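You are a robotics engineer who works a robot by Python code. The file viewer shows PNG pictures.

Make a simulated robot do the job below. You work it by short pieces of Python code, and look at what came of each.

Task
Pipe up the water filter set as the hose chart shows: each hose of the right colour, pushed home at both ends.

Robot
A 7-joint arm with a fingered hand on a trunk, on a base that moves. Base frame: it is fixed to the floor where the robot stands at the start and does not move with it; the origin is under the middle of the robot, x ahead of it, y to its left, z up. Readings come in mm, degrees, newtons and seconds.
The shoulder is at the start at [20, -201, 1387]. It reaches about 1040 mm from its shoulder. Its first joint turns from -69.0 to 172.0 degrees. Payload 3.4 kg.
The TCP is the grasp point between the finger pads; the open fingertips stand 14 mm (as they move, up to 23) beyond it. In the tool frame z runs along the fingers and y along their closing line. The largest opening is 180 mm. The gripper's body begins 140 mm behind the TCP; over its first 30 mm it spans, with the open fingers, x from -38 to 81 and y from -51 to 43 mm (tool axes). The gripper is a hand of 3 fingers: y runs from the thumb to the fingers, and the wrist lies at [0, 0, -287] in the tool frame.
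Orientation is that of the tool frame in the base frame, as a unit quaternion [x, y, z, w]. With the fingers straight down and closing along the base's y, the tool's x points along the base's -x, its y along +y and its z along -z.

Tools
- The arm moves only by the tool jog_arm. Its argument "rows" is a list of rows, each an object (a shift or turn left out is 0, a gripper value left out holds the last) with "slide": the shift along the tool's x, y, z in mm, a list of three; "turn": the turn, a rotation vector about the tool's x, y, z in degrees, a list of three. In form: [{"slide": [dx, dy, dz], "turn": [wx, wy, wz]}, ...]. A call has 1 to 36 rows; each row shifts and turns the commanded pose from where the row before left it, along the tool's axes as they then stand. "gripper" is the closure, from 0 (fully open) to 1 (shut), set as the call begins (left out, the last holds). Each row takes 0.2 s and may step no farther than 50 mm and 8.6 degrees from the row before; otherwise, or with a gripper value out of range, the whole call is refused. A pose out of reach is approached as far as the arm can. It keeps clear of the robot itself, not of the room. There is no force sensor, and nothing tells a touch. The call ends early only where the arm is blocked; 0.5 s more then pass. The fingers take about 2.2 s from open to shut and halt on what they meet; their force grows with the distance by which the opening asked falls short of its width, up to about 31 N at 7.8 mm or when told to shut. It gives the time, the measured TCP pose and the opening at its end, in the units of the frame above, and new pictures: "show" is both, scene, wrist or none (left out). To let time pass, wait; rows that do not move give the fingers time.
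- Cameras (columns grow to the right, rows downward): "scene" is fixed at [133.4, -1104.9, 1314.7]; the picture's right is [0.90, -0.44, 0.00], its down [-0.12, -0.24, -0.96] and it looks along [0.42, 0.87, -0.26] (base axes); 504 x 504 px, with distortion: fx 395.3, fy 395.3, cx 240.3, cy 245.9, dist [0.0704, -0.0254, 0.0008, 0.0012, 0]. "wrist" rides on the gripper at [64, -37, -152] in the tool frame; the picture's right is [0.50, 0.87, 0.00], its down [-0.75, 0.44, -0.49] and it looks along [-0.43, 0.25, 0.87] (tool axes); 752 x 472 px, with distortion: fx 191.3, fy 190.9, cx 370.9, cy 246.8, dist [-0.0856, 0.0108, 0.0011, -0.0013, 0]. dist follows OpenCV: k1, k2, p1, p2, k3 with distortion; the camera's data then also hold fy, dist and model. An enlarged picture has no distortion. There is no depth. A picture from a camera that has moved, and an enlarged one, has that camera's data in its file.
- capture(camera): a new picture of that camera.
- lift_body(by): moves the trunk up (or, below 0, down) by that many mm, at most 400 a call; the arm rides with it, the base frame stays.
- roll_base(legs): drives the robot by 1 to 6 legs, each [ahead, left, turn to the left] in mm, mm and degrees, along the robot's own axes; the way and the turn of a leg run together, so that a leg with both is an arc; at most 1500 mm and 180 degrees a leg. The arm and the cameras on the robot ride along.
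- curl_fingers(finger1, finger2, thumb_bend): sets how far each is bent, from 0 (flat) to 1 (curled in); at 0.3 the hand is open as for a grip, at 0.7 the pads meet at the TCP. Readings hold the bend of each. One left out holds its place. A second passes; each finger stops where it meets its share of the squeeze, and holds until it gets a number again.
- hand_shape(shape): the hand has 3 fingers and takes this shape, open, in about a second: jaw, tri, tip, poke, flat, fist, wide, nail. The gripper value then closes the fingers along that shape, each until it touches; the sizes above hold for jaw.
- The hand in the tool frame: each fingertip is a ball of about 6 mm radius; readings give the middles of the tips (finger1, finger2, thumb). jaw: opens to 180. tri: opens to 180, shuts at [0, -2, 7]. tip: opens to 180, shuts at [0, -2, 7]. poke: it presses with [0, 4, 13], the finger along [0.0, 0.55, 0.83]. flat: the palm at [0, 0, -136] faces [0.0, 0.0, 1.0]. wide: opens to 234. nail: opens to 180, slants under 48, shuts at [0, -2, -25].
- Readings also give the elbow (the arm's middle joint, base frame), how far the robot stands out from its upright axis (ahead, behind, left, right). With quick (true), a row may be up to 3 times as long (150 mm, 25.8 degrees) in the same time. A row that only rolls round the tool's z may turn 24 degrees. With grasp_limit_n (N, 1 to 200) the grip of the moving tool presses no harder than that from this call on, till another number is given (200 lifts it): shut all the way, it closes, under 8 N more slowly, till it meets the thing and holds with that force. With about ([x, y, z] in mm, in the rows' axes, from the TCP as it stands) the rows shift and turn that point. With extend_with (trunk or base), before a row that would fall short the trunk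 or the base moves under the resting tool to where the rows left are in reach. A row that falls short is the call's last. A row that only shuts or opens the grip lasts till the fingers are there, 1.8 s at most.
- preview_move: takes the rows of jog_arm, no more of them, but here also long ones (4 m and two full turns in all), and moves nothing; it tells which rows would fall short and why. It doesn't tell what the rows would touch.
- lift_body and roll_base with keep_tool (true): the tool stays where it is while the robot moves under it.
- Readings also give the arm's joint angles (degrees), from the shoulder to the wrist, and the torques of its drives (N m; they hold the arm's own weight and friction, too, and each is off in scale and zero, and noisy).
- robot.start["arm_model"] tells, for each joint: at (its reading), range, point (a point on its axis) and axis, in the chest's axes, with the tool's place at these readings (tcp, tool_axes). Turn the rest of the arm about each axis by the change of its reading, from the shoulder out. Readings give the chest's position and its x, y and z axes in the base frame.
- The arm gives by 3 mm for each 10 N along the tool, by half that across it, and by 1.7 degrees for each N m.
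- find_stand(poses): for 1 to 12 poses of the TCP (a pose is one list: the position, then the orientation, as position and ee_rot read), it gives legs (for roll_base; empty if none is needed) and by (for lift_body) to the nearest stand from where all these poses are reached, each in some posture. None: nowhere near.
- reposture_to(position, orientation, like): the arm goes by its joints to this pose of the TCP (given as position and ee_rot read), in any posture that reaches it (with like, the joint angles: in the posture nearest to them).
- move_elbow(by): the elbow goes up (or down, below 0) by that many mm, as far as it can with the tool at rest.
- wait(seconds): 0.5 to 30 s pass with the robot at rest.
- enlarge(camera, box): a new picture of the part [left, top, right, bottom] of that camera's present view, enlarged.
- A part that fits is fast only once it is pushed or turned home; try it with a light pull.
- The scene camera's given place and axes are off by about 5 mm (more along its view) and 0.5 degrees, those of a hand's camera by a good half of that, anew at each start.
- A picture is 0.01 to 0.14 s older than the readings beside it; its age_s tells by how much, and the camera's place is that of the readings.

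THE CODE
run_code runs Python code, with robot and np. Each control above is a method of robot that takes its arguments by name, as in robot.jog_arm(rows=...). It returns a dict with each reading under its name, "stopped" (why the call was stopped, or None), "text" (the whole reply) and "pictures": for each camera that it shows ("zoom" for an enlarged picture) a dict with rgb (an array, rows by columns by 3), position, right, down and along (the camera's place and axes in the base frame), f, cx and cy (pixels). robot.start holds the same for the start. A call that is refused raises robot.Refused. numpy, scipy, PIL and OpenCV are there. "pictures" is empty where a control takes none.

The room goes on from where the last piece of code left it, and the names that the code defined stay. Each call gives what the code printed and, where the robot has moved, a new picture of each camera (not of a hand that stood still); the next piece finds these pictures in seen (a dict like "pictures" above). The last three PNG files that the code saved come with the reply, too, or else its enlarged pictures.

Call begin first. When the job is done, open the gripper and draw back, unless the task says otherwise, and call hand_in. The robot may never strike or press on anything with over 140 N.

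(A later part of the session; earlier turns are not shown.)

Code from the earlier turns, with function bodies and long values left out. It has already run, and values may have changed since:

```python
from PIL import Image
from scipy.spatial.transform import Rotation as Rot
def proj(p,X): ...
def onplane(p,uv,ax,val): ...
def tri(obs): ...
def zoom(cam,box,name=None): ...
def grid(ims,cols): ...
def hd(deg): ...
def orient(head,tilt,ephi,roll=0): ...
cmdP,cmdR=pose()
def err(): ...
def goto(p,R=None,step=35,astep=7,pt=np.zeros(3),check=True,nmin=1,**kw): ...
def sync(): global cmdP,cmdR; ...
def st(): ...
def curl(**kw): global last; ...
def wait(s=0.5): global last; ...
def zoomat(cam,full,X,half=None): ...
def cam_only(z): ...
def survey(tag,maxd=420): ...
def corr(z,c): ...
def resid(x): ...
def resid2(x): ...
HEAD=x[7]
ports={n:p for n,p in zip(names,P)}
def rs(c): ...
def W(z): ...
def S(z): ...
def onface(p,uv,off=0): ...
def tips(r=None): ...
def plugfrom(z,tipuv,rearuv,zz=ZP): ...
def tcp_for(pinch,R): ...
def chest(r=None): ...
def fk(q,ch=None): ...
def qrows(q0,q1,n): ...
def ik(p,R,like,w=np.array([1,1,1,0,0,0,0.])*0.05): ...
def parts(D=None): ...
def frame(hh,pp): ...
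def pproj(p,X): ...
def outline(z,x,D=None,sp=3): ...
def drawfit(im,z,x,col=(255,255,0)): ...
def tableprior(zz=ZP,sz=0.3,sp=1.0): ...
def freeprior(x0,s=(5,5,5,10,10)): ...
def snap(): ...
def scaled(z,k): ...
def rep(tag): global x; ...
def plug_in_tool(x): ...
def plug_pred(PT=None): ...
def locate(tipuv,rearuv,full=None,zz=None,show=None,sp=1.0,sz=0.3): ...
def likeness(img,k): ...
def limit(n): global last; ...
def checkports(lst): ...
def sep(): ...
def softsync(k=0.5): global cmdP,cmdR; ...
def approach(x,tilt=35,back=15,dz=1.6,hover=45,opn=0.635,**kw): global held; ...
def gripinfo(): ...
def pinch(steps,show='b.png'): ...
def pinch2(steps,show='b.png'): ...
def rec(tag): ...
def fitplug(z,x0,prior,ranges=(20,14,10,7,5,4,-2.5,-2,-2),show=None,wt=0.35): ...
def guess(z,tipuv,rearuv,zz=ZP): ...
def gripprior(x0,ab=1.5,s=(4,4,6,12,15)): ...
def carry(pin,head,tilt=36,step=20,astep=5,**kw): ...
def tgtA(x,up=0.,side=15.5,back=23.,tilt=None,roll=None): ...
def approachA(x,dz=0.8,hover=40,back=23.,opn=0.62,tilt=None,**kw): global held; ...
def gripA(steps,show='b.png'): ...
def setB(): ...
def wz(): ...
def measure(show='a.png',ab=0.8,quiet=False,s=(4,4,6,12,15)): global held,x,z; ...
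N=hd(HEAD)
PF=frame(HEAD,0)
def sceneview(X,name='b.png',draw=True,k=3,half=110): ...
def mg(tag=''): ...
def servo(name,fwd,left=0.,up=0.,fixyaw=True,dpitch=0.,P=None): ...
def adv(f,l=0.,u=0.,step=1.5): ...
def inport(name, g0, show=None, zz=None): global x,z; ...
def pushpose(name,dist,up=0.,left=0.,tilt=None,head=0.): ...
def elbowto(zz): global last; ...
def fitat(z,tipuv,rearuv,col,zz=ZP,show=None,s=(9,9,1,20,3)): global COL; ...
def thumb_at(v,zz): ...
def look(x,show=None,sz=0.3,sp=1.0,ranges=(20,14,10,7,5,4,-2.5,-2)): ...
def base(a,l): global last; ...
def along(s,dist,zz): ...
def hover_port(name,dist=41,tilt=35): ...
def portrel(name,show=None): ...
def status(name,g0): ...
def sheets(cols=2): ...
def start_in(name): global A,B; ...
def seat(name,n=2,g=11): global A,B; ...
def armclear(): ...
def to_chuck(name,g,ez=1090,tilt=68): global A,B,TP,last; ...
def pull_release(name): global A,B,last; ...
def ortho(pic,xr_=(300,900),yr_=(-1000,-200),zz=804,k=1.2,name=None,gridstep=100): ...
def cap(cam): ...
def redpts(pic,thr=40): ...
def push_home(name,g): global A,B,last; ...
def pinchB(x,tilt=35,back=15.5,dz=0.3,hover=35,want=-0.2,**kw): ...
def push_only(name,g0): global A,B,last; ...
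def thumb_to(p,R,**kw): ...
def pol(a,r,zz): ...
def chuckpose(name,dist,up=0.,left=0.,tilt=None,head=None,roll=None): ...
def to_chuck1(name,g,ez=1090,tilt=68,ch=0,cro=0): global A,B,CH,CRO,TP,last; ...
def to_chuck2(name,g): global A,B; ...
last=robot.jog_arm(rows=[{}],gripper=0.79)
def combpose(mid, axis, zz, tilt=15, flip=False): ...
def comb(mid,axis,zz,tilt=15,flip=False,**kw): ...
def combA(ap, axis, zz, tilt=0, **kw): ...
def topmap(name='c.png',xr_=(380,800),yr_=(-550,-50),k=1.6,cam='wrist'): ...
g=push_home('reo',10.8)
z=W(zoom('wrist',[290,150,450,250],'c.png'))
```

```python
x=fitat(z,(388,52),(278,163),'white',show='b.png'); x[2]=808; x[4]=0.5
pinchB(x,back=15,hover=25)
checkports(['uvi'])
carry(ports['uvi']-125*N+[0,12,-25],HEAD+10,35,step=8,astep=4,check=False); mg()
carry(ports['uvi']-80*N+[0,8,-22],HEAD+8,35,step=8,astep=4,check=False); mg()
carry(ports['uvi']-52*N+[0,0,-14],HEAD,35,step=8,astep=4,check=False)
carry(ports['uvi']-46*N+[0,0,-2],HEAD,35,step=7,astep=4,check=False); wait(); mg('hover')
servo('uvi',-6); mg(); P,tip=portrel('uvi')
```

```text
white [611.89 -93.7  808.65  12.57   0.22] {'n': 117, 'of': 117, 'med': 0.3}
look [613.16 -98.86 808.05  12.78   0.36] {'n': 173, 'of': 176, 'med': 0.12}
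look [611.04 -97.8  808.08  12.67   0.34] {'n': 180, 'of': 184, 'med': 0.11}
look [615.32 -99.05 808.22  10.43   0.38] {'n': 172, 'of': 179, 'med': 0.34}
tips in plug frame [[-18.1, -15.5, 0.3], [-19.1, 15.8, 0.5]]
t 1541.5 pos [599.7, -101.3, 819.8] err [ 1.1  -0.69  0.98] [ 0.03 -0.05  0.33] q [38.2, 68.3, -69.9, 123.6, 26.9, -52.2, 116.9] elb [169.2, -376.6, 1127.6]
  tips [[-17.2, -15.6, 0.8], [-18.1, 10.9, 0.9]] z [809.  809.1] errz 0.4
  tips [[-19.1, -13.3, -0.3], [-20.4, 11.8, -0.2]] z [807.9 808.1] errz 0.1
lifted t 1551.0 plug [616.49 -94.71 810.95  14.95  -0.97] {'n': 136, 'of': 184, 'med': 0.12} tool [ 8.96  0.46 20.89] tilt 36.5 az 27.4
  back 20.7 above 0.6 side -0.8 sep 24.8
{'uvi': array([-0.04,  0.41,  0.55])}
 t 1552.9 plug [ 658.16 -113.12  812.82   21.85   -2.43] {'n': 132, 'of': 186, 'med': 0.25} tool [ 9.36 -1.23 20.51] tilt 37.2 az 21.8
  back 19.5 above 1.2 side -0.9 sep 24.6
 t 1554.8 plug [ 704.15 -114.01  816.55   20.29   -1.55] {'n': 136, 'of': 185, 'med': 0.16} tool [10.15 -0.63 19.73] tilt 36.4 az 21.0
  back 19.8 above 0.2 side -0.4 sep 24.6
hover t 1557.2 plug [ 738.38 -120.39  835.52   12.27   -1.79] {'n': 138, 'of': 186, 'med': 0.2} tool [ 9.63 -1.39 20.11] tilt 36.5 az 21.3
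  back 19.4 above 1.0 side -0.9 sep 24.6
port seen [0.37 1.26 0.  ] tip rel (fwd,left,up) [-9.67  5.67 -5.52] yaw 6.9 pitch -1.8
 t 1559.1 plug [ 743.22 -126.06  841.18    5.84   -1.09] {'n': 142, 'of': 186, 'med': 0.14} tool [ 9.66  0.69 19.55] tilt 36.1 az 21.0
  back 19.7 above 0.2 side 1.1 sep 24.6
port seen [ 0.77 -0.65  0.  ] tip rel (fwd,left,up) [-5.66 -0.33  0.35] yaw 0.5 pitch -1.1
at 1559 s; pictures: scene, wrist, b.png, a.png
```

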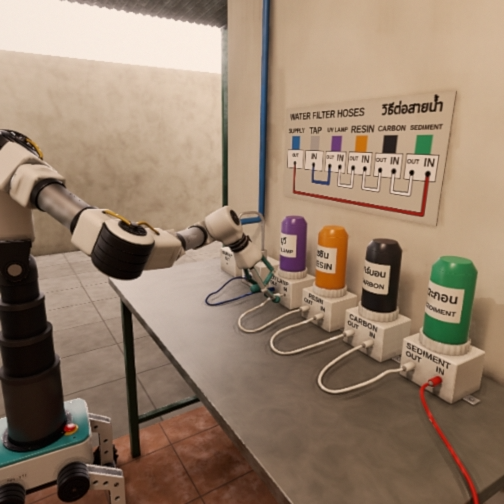

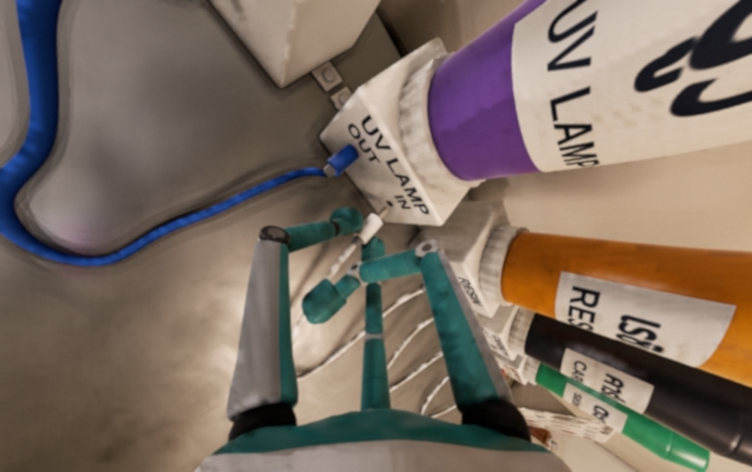

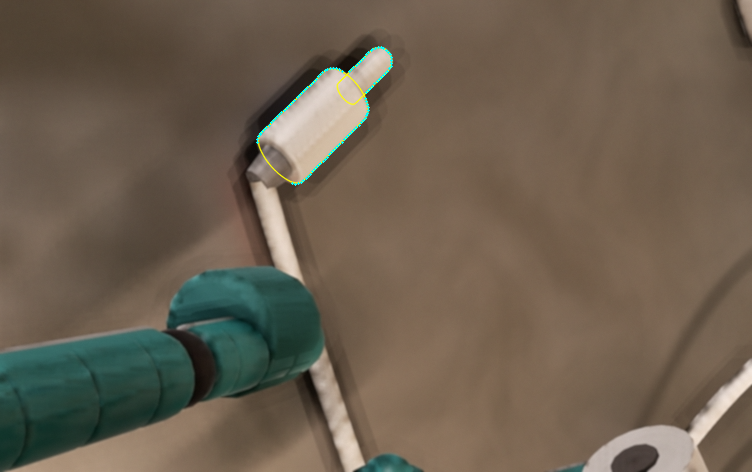

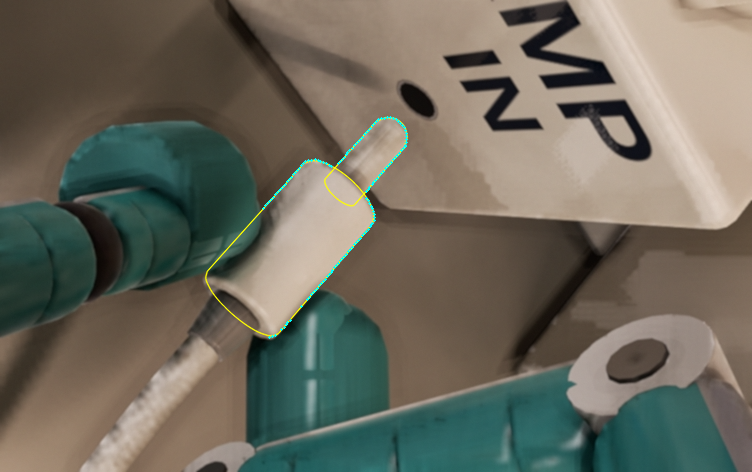

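```python
g=start_in('uvi')
```

```text
port seen [ 0.77 -0.65  0.  ] tip rel (fwd,left,up) [-5.66 -0.33  0.35] yaw 0.5 pitch -1.1
gap 16.7 88 0.31 tips [[-36.6, -12.3, 4.4], [-36.8, 12.2, 1.8]] err [ 0.2 -2.  -0.4] tq [18.46, 7.53, 10.25, 3.56]
gap 14.5 88 0.31 tips [[-33.0, -10.8, 3.2], [-33.2, 13.6, 0.5]] err [ 0.8 -0.6 -1.5] tq [18.74, 8.26, 10.23, 3.52]
gap 10.7 91 0.26 tips [[-29.5, -11.1, 4.0], [-29.7, 13.3, 1.3]] err [ 1.8 -0.9 -0.5] tq [19.35, 7.38, 10.32, 3.54]
gap 10.2 97 0.15 tips [[-30.7, -12.0, 1.7], [-30.0, 12.6, 0.1]] err [-0.9 -1.6 -1.5] tq [20.1, 7.91, 10.78, 3.38]
at 1564 s; pictures: scene, wrist, a.png, b.png
```

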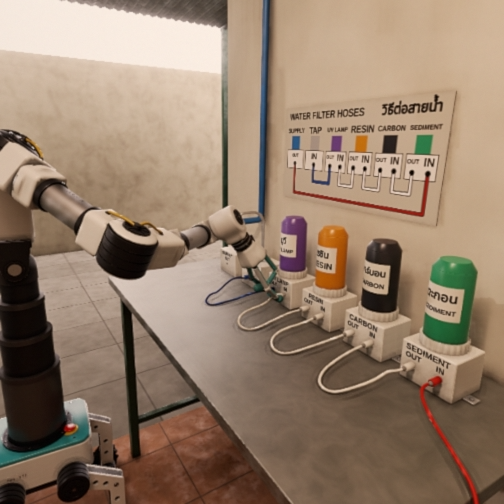

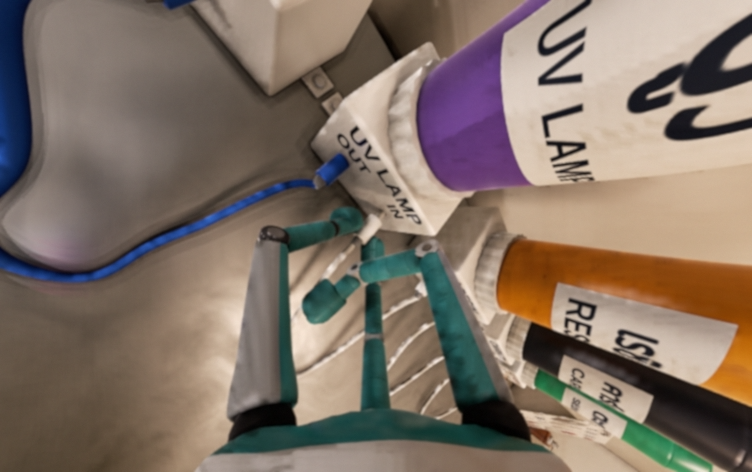

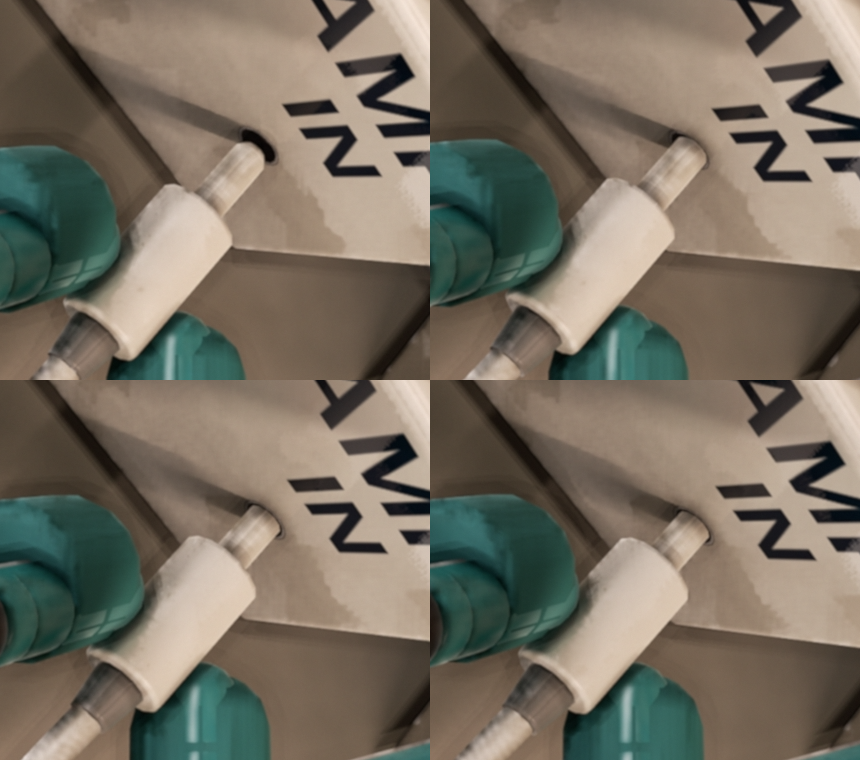

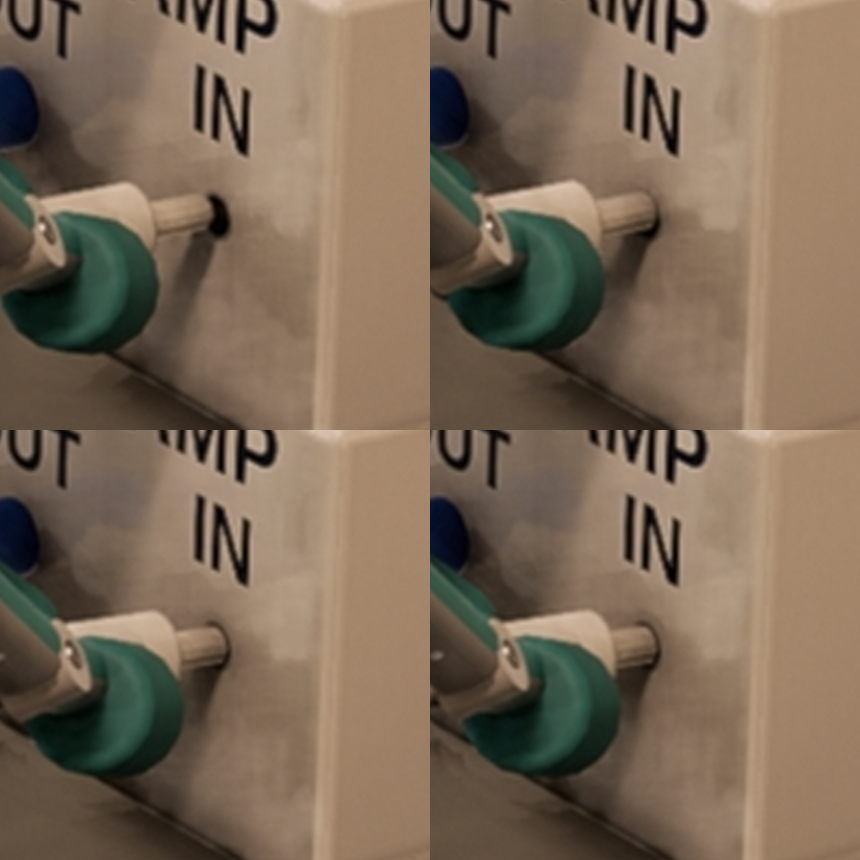

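```python
adv(0,-1.5,-1.8)
g=seat('uvi',n=2)
if g<12: 
    g0=g; g=to_chuck1('uvi',g0); g=to_chuck2('uvi',g0+0.6)
```

```text
gap 11.5 93 0.19 tips [[-27.9, -13.6, 1.6], [-27.2, 11.0, -0.1]] err [-0.7 -1.6  0.1] tq [20.26, 6.98, 10.96, 3.46]
gap 9.7 66 0.36 tips [[-24.7, -14.1, 1.0], [-23.9, 10.5, -0.7]] err [ 0.1 -2.1 -0.5] tq [20.23, 7.08, 10.97, 3.41]
gap 9.7 110 0.4 tips [[-27.2, -20.2, -0.3], [-23.0, 13.0, -0.4]] err [ 2.2 -1.9 -0.7] tq [19.54, 7.75, 10.23, 3.46]
gap 9.7 111 0.42 tips [[-27.2, -20.2, -0.3], [-23.0, 13.0, -0.4]] err [ 2.2 -1.9 -0.7] tq [19.39, 7.41, 10.17, 3.44]
arm pts z [1088. 1031. 1006.  985.] x [174. 265. 455. 505.] q [31.2, 62.3, -64.2, 105.2, -24.6, -35.2, 155.0]
gap 9.8 100 0.42 tips [[-20.6, -1.1, 43.8], [-34.7, -22.3, 8.4], [-34.9, 21.4, 8.1]] err [ 0.1 -0.3  0.1] tq [14.16, 13.01, 8.9, 4.68]
arm pts z [1026.  970.  953.  933.] x [158. 253. 463. 513.] q [19.6, 53.4, -50.7, 97.3, -28.7, -29.2, 149.0]
gap 12.0 128 0.38 tips [[-21.2, -0.9, 23.9], [-35.4, -21.9, -11.5], [-35.3, 21.7, -11.8]] err [-0.6 -0.1  0.7] tq [13.46, 12.5, 8.53, 5.13]
plug at grip [-30.5   1.5  -1.3] centre [-29.3  -0.1  -0.3]
at 1584 s; pictures: scene, wrist, a.png, b.png
```

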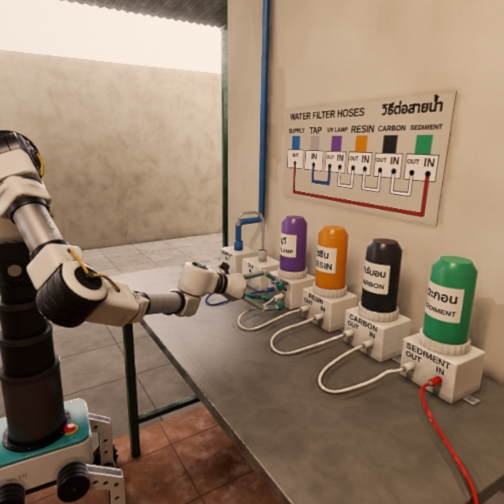

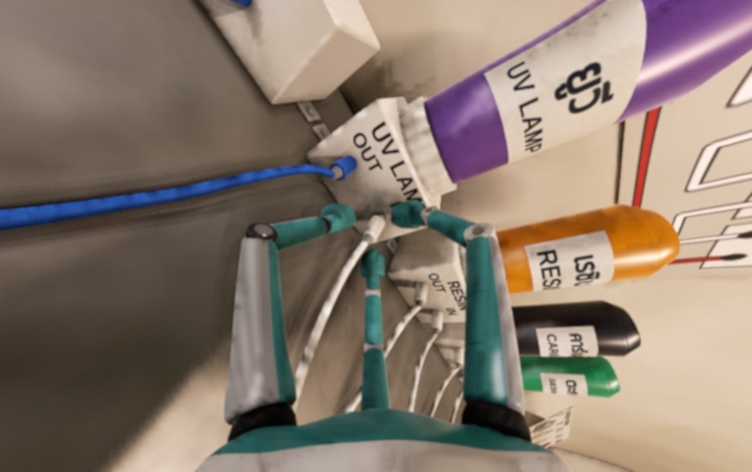

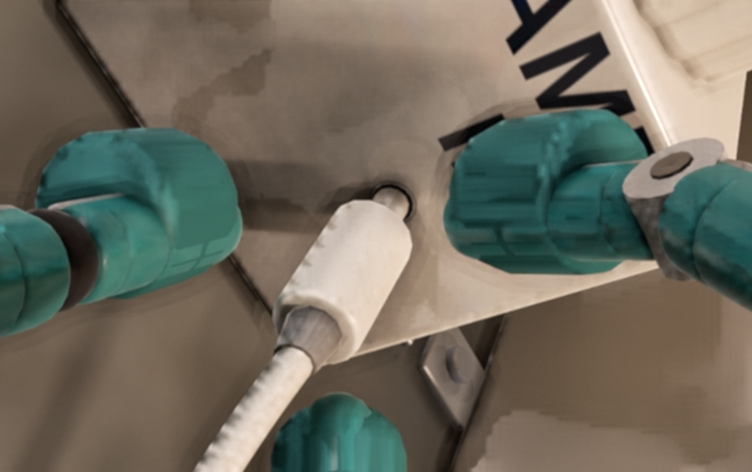

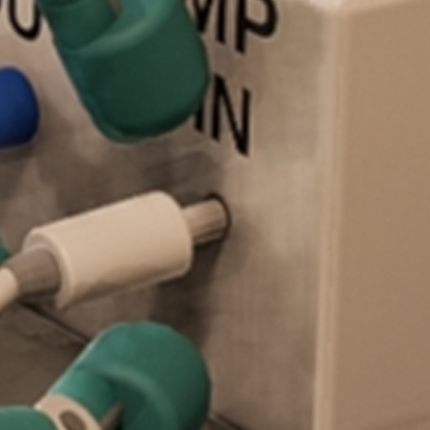

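```python
goto(cmdP+PF@np.array([0,1.0,-0.7]),check=False)
g=push_home('uvi',11.0); armclear()
```

```text
gap 10.5 39 0.26 tips [[-25.6, 1.4, 9.2], [-30.1, -10.7, -4.6], [-30.7, 11.9, -4.4]] err [1.8 0.  1.4] tq [11.66, 11.72, 7.4, 4.59]
radial 11.4
  pushed 4.0 moved 1.7 err -1.7 [12.59, 10.89, 6.93, 4.08]
  pushed 8.0 moved 4.6 err -2.9 [12.81, 10.42, 7.21, 2.91]
  pushed 10.5 moved 7.0 err -3.0 [12.41, 10.43, 6.84, 3.01]
  pushed 13.0 moved 8.4 err -4.1 [13.06, 9.4, 6.95, 3.39]
  pushed 15.5 moved 12.2 err -2.8 [13.02, 9.62, 6.79, 3.68]
  pushed 18.0 moved 14.0 err -3.4 [13.98, 9.47, 6.9, 3.51]
  pushed 20.5 moved 14.3 err -5.6 [15.52, 8.98, 7.28, 3.61]
  pushed 23.0 moved 15.3 err -7.2 [16.28, 7.67, 8.71, 3.31]
few edges
gap 0.5 28 0.18 tips [[-12.3, 1.1, 10.4], [-16.5, -10.5, -1.5], [-17.2, 9.4, -1.6]] err [-7.2  0.6  3.4] tq [16.28, 7.67, 8.71, 3.31]
arm pts z [1021.  967.  955.  934.] x [167. 265. 477. 528.] q [22.1, 51.4, -51.5, 94.7, -26.9, -28.6, 146.9]
at 1600 s; pictures: scene, wrist, a.png, b.png
```

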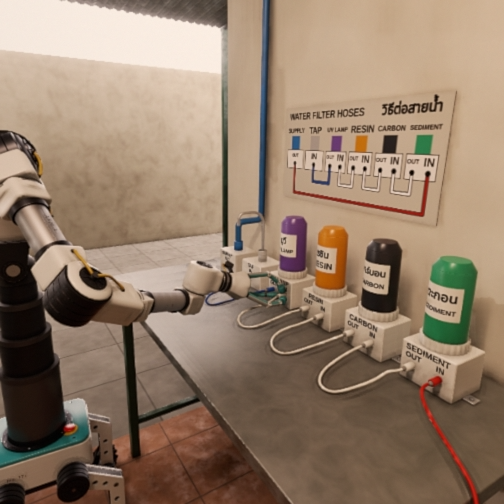

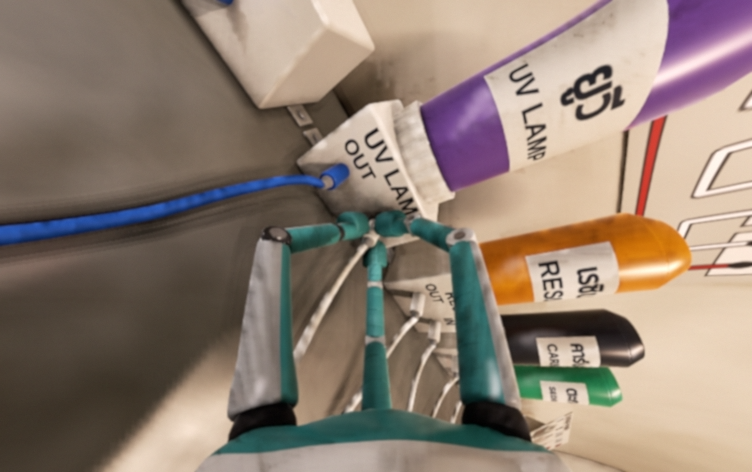

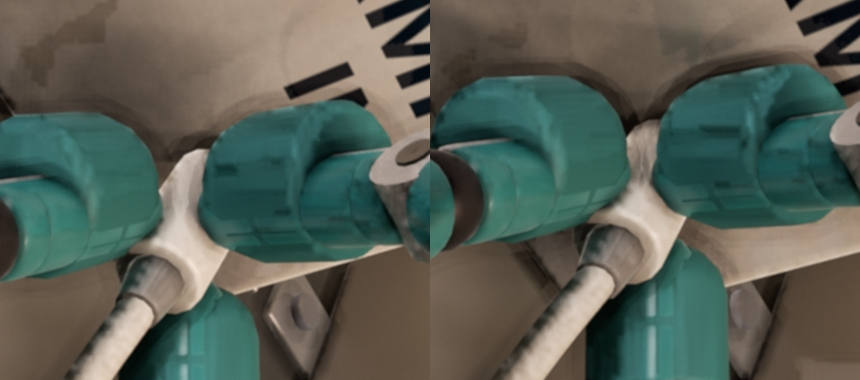

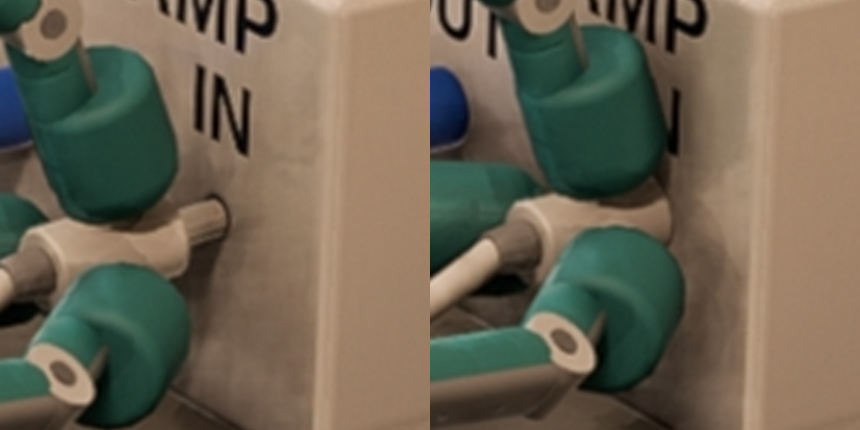

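```python
print(pull_release('uvi'))
sync(); goto([680,-140,930],orient(HEAD,45,30)); goto([600,-160,960],orient(HEAD,35,30)); setB(); st()
base(-100,-480)
carry([300,-790,900],10,45); wait(); st()
zoom('wrist',[100,60,560,350],'c.png')
```

```text
gap -1.1 25 0.19 tips [[-12.8, 0.6, 9.7], [-18.0, -11.9, -2.6], [-18.7, 8.0, -2.7]] err [ 1.3 -0.8  2.3] tq [9.95, 10.31, 5.18, 3.94]
gap -0.2 118 0.18 tips [[-5.5, 1.4, 24.9], [-21.3, -21.3, -11.5], [-22.2, 23.3, -11.9]] err [1.7 0.3 0.5] tq [14.43, 11.49, 8.32, 4.88]
(np.float64(-1.0512352708933057), np.float64(-0.17610555419541093))
[1.0, 0.63, 0.63]
t 1618.6 pos [599.3, -159.4, 959.6] err [-0.7  0.6 -0.4] [-0.1  -0.07  0.02] q [48.3, 78.1, -60.0, 133.2, 46.6, -64.4, 115.3] elb [148.3, -401.7, 1195.0]
[-66.5, -308.0, -0.2] None
t 1622.2 pos [501.2, -645.7, 957.2] err [0. 0. 0.] [0. 0. 0.] q [48.2, 78.3, -60.0, 133.1, 46.7, -64.2, 115.2] elb [49.9, -880.2, 1196.7]
t 1626.6 pos [300.4, -786.7, 913.0] err [-0.07  3.23  2.2 ] [-0.53 -0.08 -0.1 ] q [63.6, 120.7, -112.2, 132.0, -5.6, -6.5, 136.7] elb [-196.4, -853.5, 1325.2]
at 1627 s; pictures: scene, wrist, a.png, b.png, c.png
```

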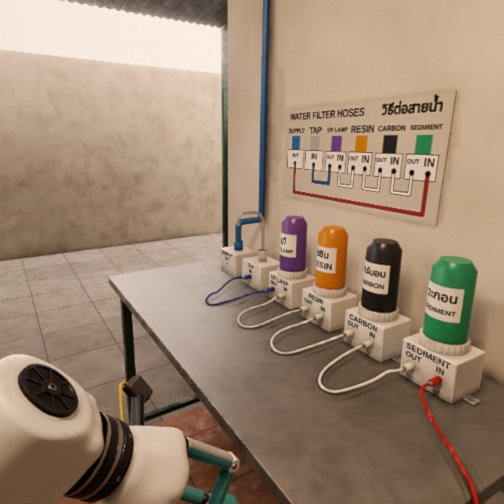

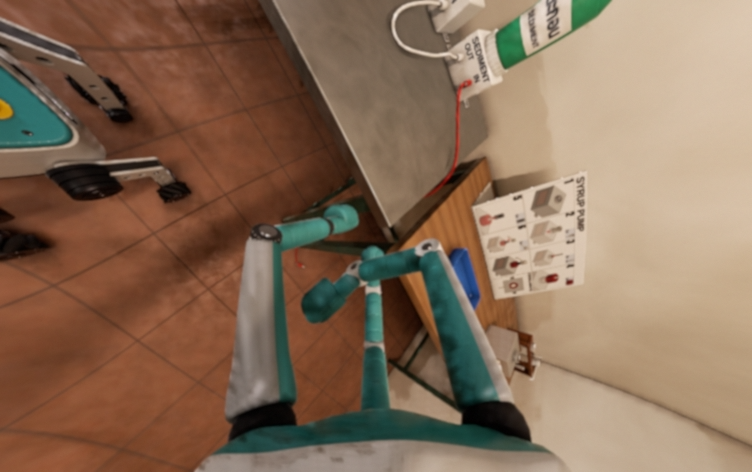

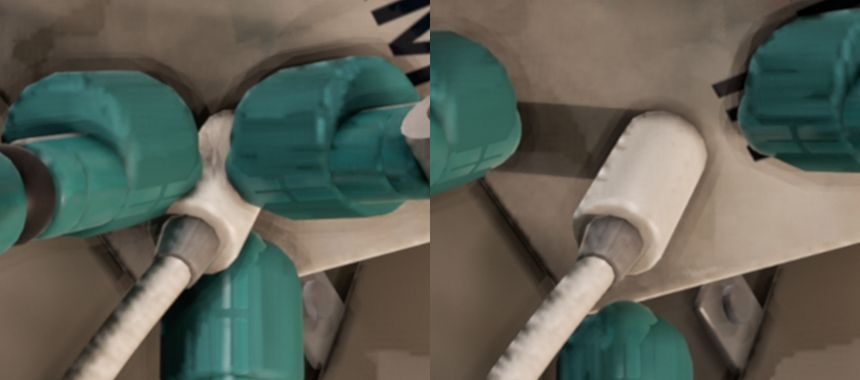

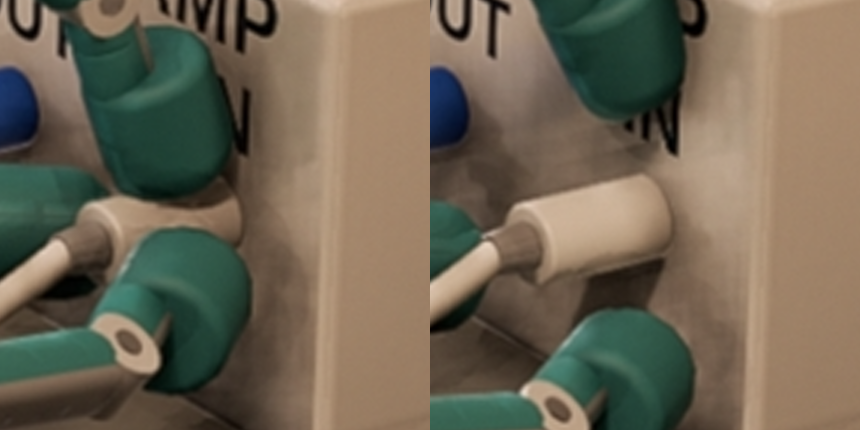

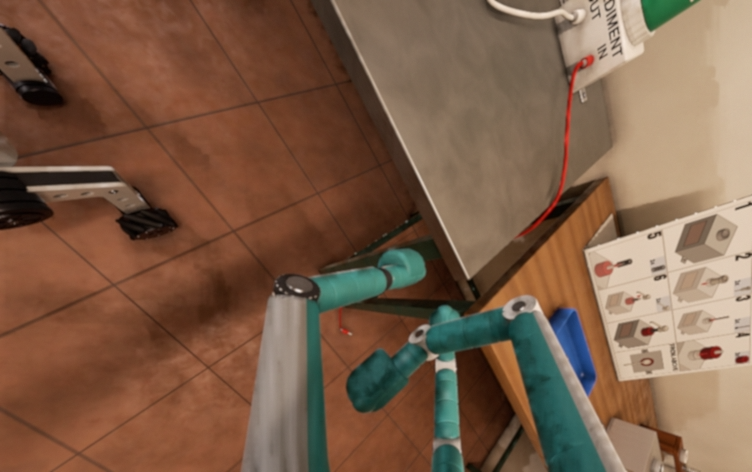

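```python
curl(thumb_bend=0.4); goto(cmdP+[0,-45,0]); wait(); st()
z=W(zoom('wrist',[240,170,440,300],'a.png')); im=(np.clip((z['rgb']/255.)**0.6,0,1)*255).astype(np.uint8); Image.fromarray(im).save('a.png')
ortho(cap('wrist'),name='c.png',xr_=(380,860),yr_=(-950,-550),k=2,gridstep=50)
```

```text
t 1628.8 pos [299.5, -830.6, 913.7] err [-0.97  4.33  2.9 ] [-0.43 -0.04 -0.05] q [62.3, 121.1, -109.8, 125.6, -2.9, 0.6, 135.2] elb [-195.1, -854.0, 1334.7]
at 1629 s; pictures: scene, wrist, a.png, c.png
```

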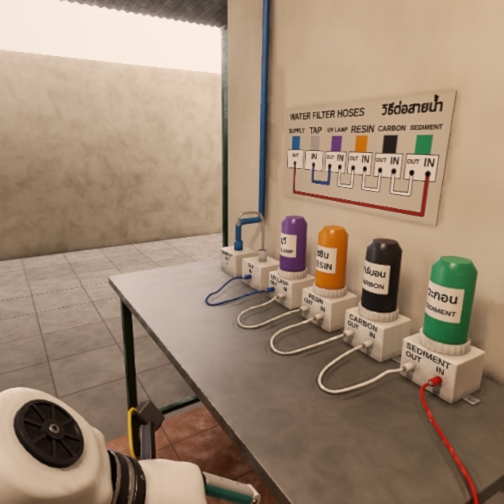

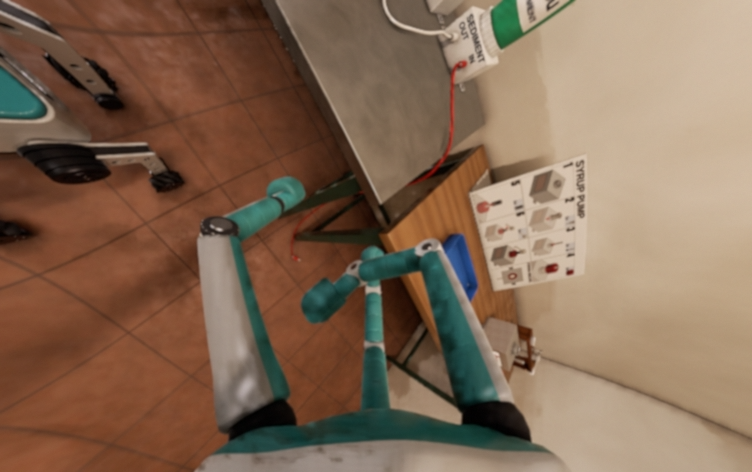

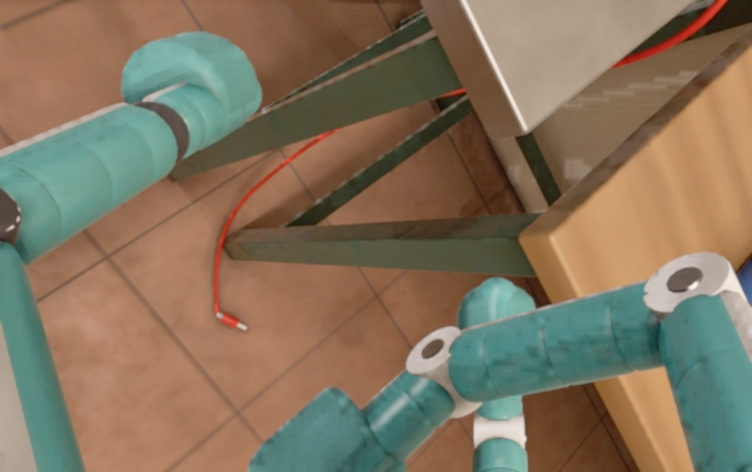

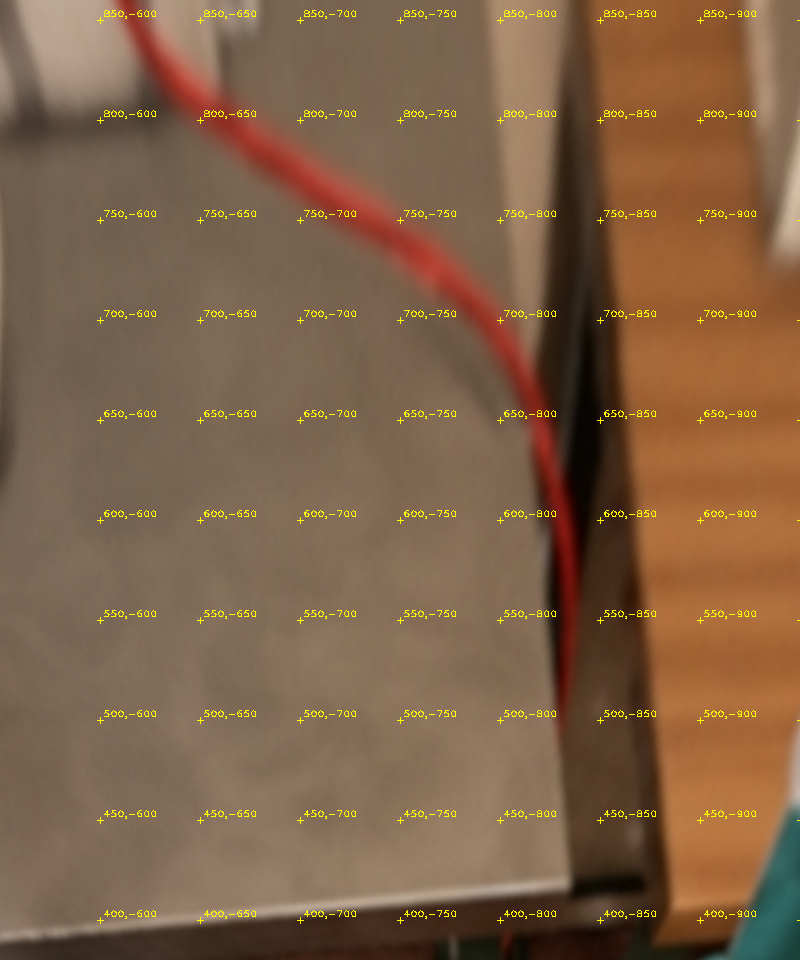

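```python
Fw=cap('wrist'); print('flipper tips',onplane(Fw,(170,182),2,30).round(0),onplane(Fw,(110,103),2,30).round(0),'base',last['robot x, y, heading'])
print([ (k,last[k]) for k in last if 'stands' in k or 'out' in k])
z=W(zoom('wrist',[240,170,440,300])); print('own leg foot',onplane(z,(178,178),2,0).round(0),'other leg foot',onplane(z,(230,246),2,0).round(0),'plug',onplane(z,(232,322),2,8).round(0))
curl(thumb_bend=0.635)
sync(); goto(cmdP+[20,60,20]); carry([420,-680,950],15,30); st()
base(105,-20)
carry([690,-715,900],20,20); wait(); st()
Fw=cap('wrist'); zs=S(zoom('scene',[385,370,504,489],'b.png'))
def voxel(pics,xs,ys,zs_):
    g=np.mgrid[xs[0]:xs[1]:2,ys[0]:ys[1]:1,zs_[0]:zs_[1]:1].reshape(3,-1).T.astype(float); ok=np.ones(len(g),bool)
    for pic in pics:
        m=redpts(pic); uv=np.round(proj(pic,g)).astype(int); ins=(uv[:,0]>=0)&(uv[:,0]<m.shape[1])&(uv[:,1]>=0)&(uv[:,1]<m.shape[0])
        o=np.zeros(len(g),bool); o[ins]=m[uv[ins,1],uv[ins,0]]; ok&=o
    return g[ok]
V=voxel((Fw,zs),(640,790),(-830,-620),(802,870))
for yy in range(-630,-830,-15):
    s=V[np.abs(V[:,1]-yy)<1.1]
    if len(s): print(yy,s.mean(0).round(1),s.std(0).round(1),len(s))
```

```text
flipper tips [ 147. -493.   30.] [ 136. -192.   30.] base [-67.4, -310.3, -0.1]
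[('stands out', [378.0, 282.0, 257.0, 630.0])]
own leg foot [ 463. -811.    0.] other leg foot [ 476. -933.    0.] plug [  417. -1034.     8.]
t 1632.8 pos [423.5, -680.5, 961.5] err [ 0.35 -1.33  1.19] [ 0.01 -0.06 -0.05] q [-10.9, 124.8, -24.4, 136.4, 42.3, -18.6, 130.5] elb [38.3, -832.2, 1452.4]
[35.7, -332.3, 0.1] None
t 1634.7 pos [529.3, -703.6, 959.1] err [0. 0. 0.] [0. 0. 0.] q [-11.0, 124.8, -24.1, 136.5, 42.2, -18.9, 130.6] elb [140.7, -854.7, 1455.4]
t 1639.8 pos [695.3, -711.2, 910.9] err [0.6  2.1  1.31] [-0.29 -0.01 -0.35] q [45.0, 53.4, -36.4, 99.6, 61.7, -86.4, 70.0] elb [251.9, -826.6, 1098.3]
-630 [ 777.  -630.5  803. ] [1.  0.5 0. ] 2
-645 [ 754.5 -645.   819.5] [ 4.8  0.8 10.5] 335
-660 [ 735.4 -660.   832.1] [ 5.4  0.8 12.9] 320
-675 [ 721.1 -674.9  837.9] [ 5.1  0.8 12.5] 198
-705 [ 704. -705.  834.] [2.9 0.8 6.2] 140
-720 [ 694.4 -720.2  837.5] [3.  0.8 5.9] 70
-735 [ 690.2 -735.   830.2] [4.1 0.8 7.3] 202
-750 [ 683.8 -750.   828.3] [4.2 0.8 7.5] 203
-765 [ 677.8 -765.   825.4] [4.1 0.8 7.7] 219
-780 [ 677.6 -779.6  810.6] [2.2 0.7 3. ] 25
at 1640 s; pictures: scene, wrist, b.png
```

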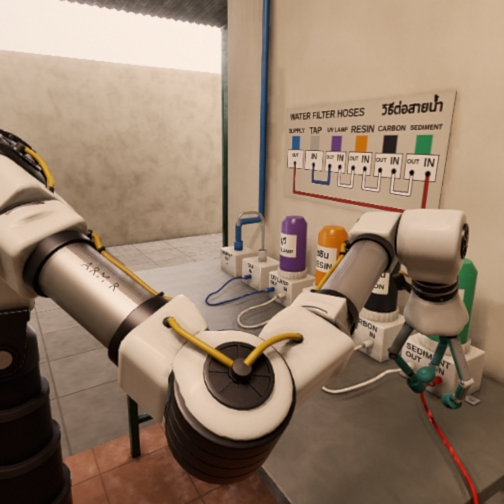

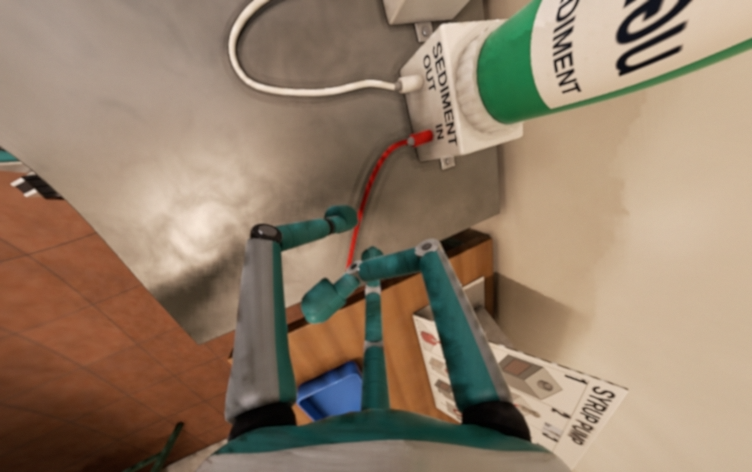

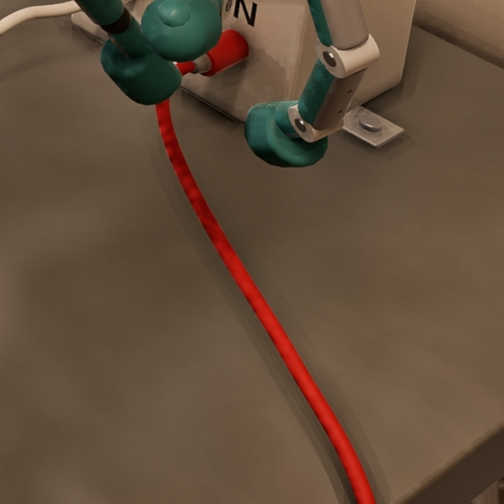

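```python
F1=W(zoom('wrist',[300,120,460,290]))
def hookR(H,lean=10,ld=0): # vertical hand with finger1 towards H, leaning so that the fingers point towards ld
    return Rot.from_rotvec(-np.radians(lean)*hd(ld+90))*orient(H,0,30)
goto([620,-715,910],hookR(80,15)); goto([560,-715,900],hookR(150,15)); wait(); st()
Fw=cap('wrist'); F2=W(zoomat('wrist',Fw,np.array([715,-700,825.]))); c=proj(Fw,[[710,-700,825]])[0]; F2=W(zoom('wrist',[c[0]-80,c[1]-60,c[0]+80,c[1]+60],'a.png'))
V=voxel((F1,F2),(640,790),(-830,-620),(802,870))
for yy in range(-630,-830,-15):
    s=V[np.abs(V[:,1]-yy)<1.1]
    if len(s): print(yy,s.mean(0).round(1),s.std(0).round(1),len(s))
```

```text
t 1645.3 pos [558.9, -712.2, 901.5] err [-1.1  2.8  1.5] [-0.23 -0.17 -0.03] q [41.6, 74.0, -48.7, 124.8, 64.3, -80.6, -43.1] elb [166.9, -896.4, 1171.1]
-630 [ 782.8 -630.4  827.2] [ 4.2  0.7 11.9] 364
-645 [ 746.2 -645.   846.5] [ 5.4  0.8 11.1] 478
-660 [ 729.2 -659.8  846.4] [2.6 0.8 3. ] 57
-690 [ 716.2 -690.6  830.9] [2.2 0.6 2.3] 23
-705 [ 705.1 -705.   835.4] [2.6 0.8 3.8] 101
-720 [ 697.4 -720.1  835. ] [3.2 0.8 4.5] 84
-735 [ 689.8 -735.   833.6] [3.2 0.8 4.3] 123
-750 [ 683.1 -750.   832.2] [2.9 0.8 4. ] 114
at 1645 s; pictures: scene, wrist, a.png
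```

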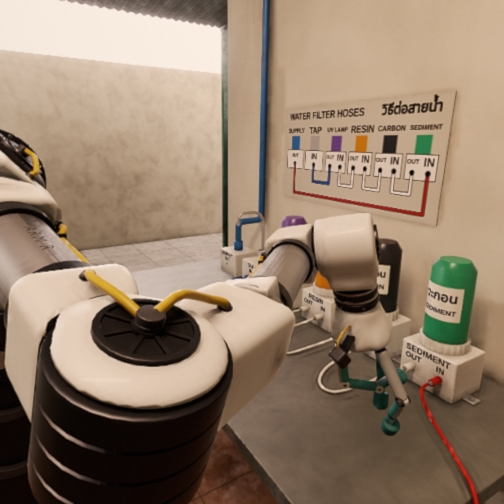

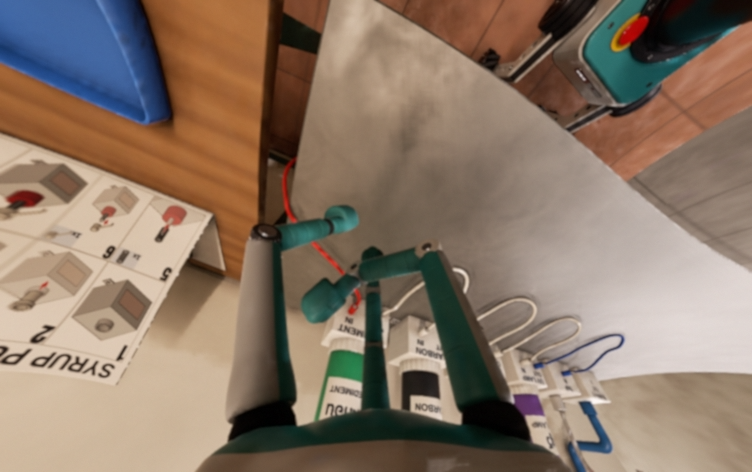

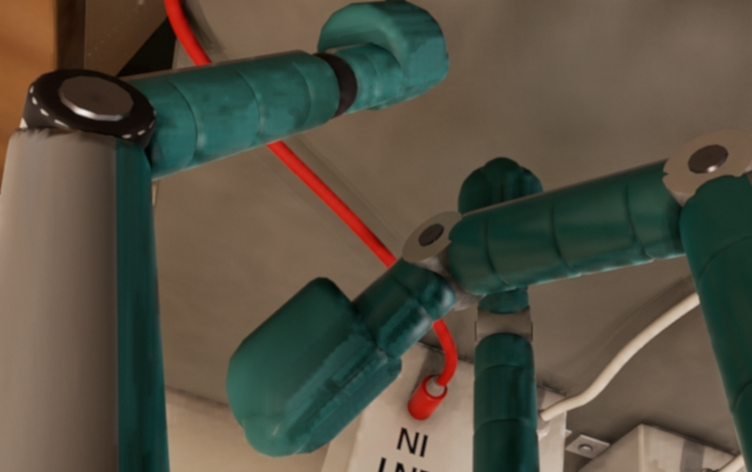

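```python
limit(200); curl(finger2=0.45,thumb_bend=0.45)
for b in (0.9,0.8,0.72,0.64,0.55):
    curl(finger1=b); wait(0.5); f=np.array(last['fingertips'][0]); print(b,last['bend'],'radial %.1f z %.1f'%(f@hd(30),f[2]))
Rh=hookR(150,5)
sync(); goto([696,-715,880],Rh); wait(); softsync(); goto([696,-715,828],Rh,step=10); wait(); st(); print(tips().round(1))
zoom('scene',[370,340,504,474],'b.png')
```

```text
0.9 [0.9, 0.45, 0.45] radial -38.0 z -40.9
0.8 [0.8, 0.45, 0.45] radial -20.9 z -14.0
0.72 [0.72, 0.45, 0.45] radial 0.4 z 3.2
0.64 [0.64, 0.45, 0.45] radial 19.4 z 7.2
0.55 [0.55, 0.45, 0.45] radial 39.7 z 7.2
t 1657.9 pos [695.4, -715.3, 826.4] err [-0.6 -0.3 -1.6] [-0.   -0.04  0.11] q [56.4, 46.7, -55.9, 82.6, 63.3, -88.9, -62.1] elb [309.0, -791.0, 1108.0]
[[ 662.  -695.1  816.2]
 [ 749.5 -684.2  824.3]
 [ 696.5 -777.2  819.8]]
at 1658 s; pictures: scene, wrist, b.png
```

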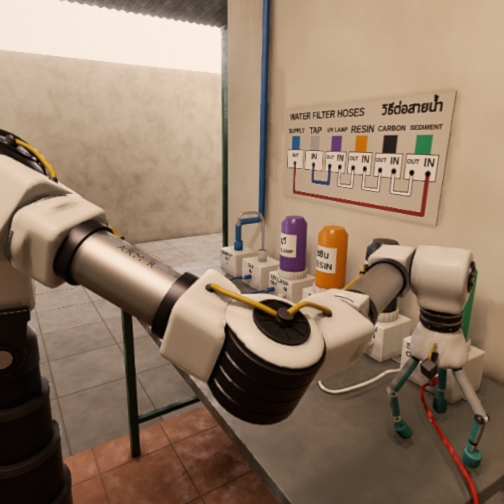

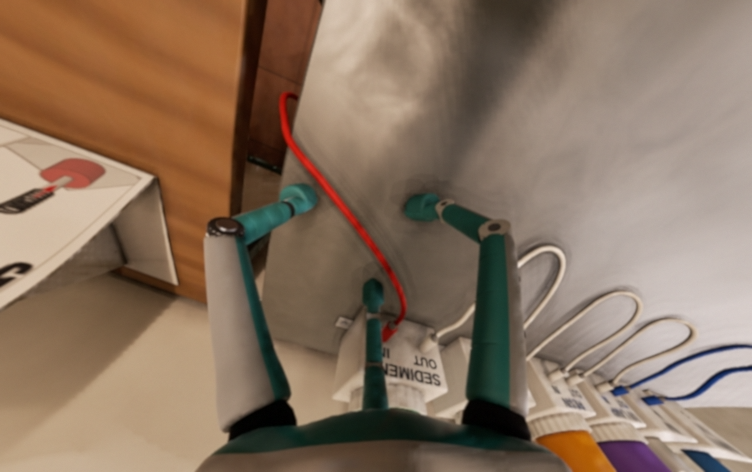

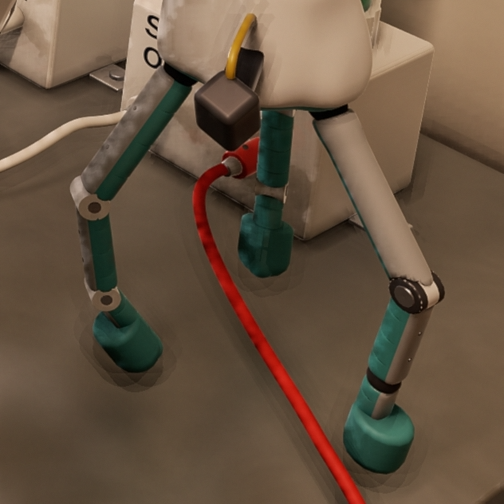

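```python
goto(cmdP+[6,-3,-5],step=4,check=False); wait(); limit(8)
A=[]
curl(finger2=0.595,thumb_bend=0.595)
for b in (0.72,0.8,0.88,1.0):
    curl(finger1=b); wait(0.5); print(last['bend'],err()[0]); A.append(zoom('scene',[385,370,504,489])['rgb'])
Image.fromarray(grid(A,2)).save('b.png'); zoom('wrist',[250,150,500,350],'a.png')
```

```text
[0.7, 0.59, 0.59] [-1.4  1.6  0.2]
[0.78, 0.59, 0.59] [-1.4  1.5  0.2]
[0.81, 0.59, 0.59] [-1.4  1.6  0.1]
[0.86, 0.59, 0.59] [-1.3  1.6  0.1]
at 1669 s; pictures: scene, wrist, b.png, a.png
```

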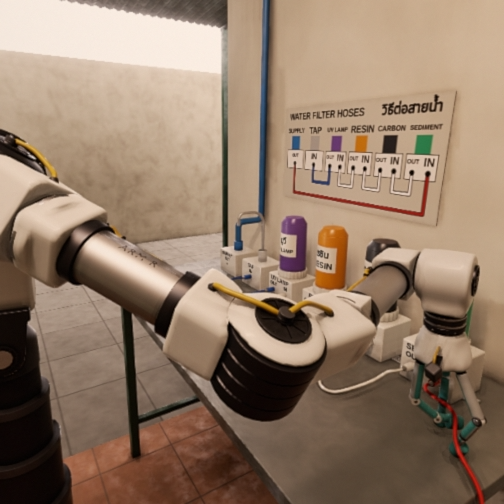

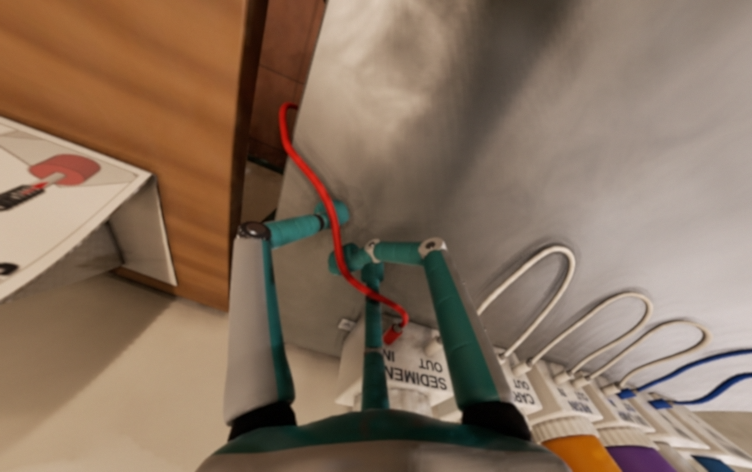

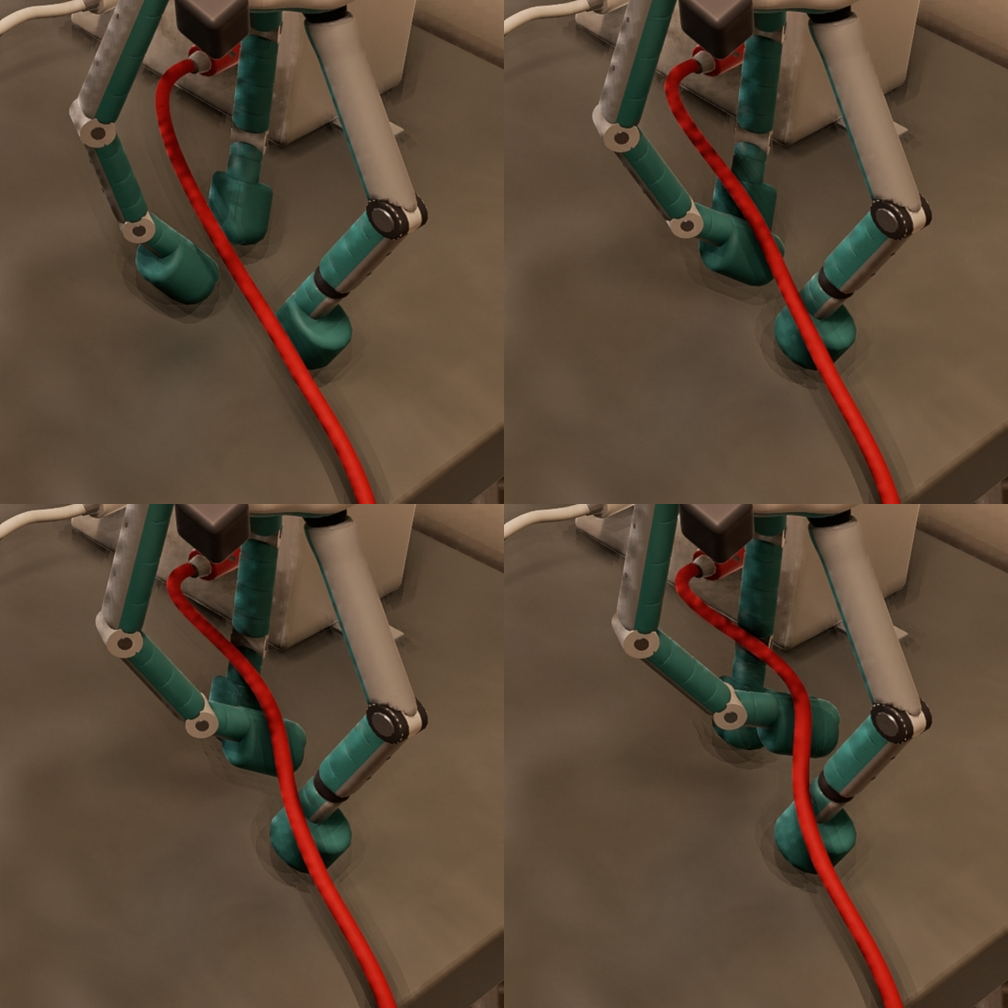

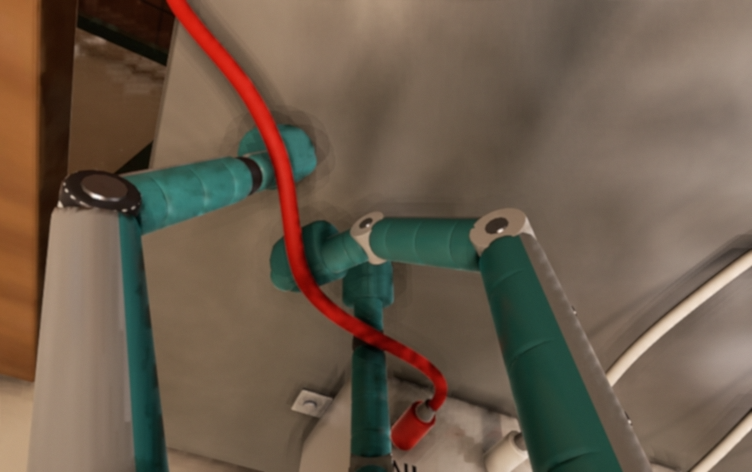

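```python
limit(200); curl(finger2=0.55,thumb_bend=0.55); curl(finger1=1.0); wait(1.5); print(last['bend'],err()[0])
zoom('scene',[385,350,504,469],'b.png')
goto(cmdP+[0,-15,20],step=6); wait(); print(last['bend'],err()[0]); zoom('wrist',[250,150,500,350],'a.png')
```

```text
[0.99, 0.55, 0.55] [0.4 1.4 0.5]
[0.99, 0.55, 0.55] [-1.1  0.  -1.8]
at 1675 s; pictures: scene, wrist, b.png, a.png
```

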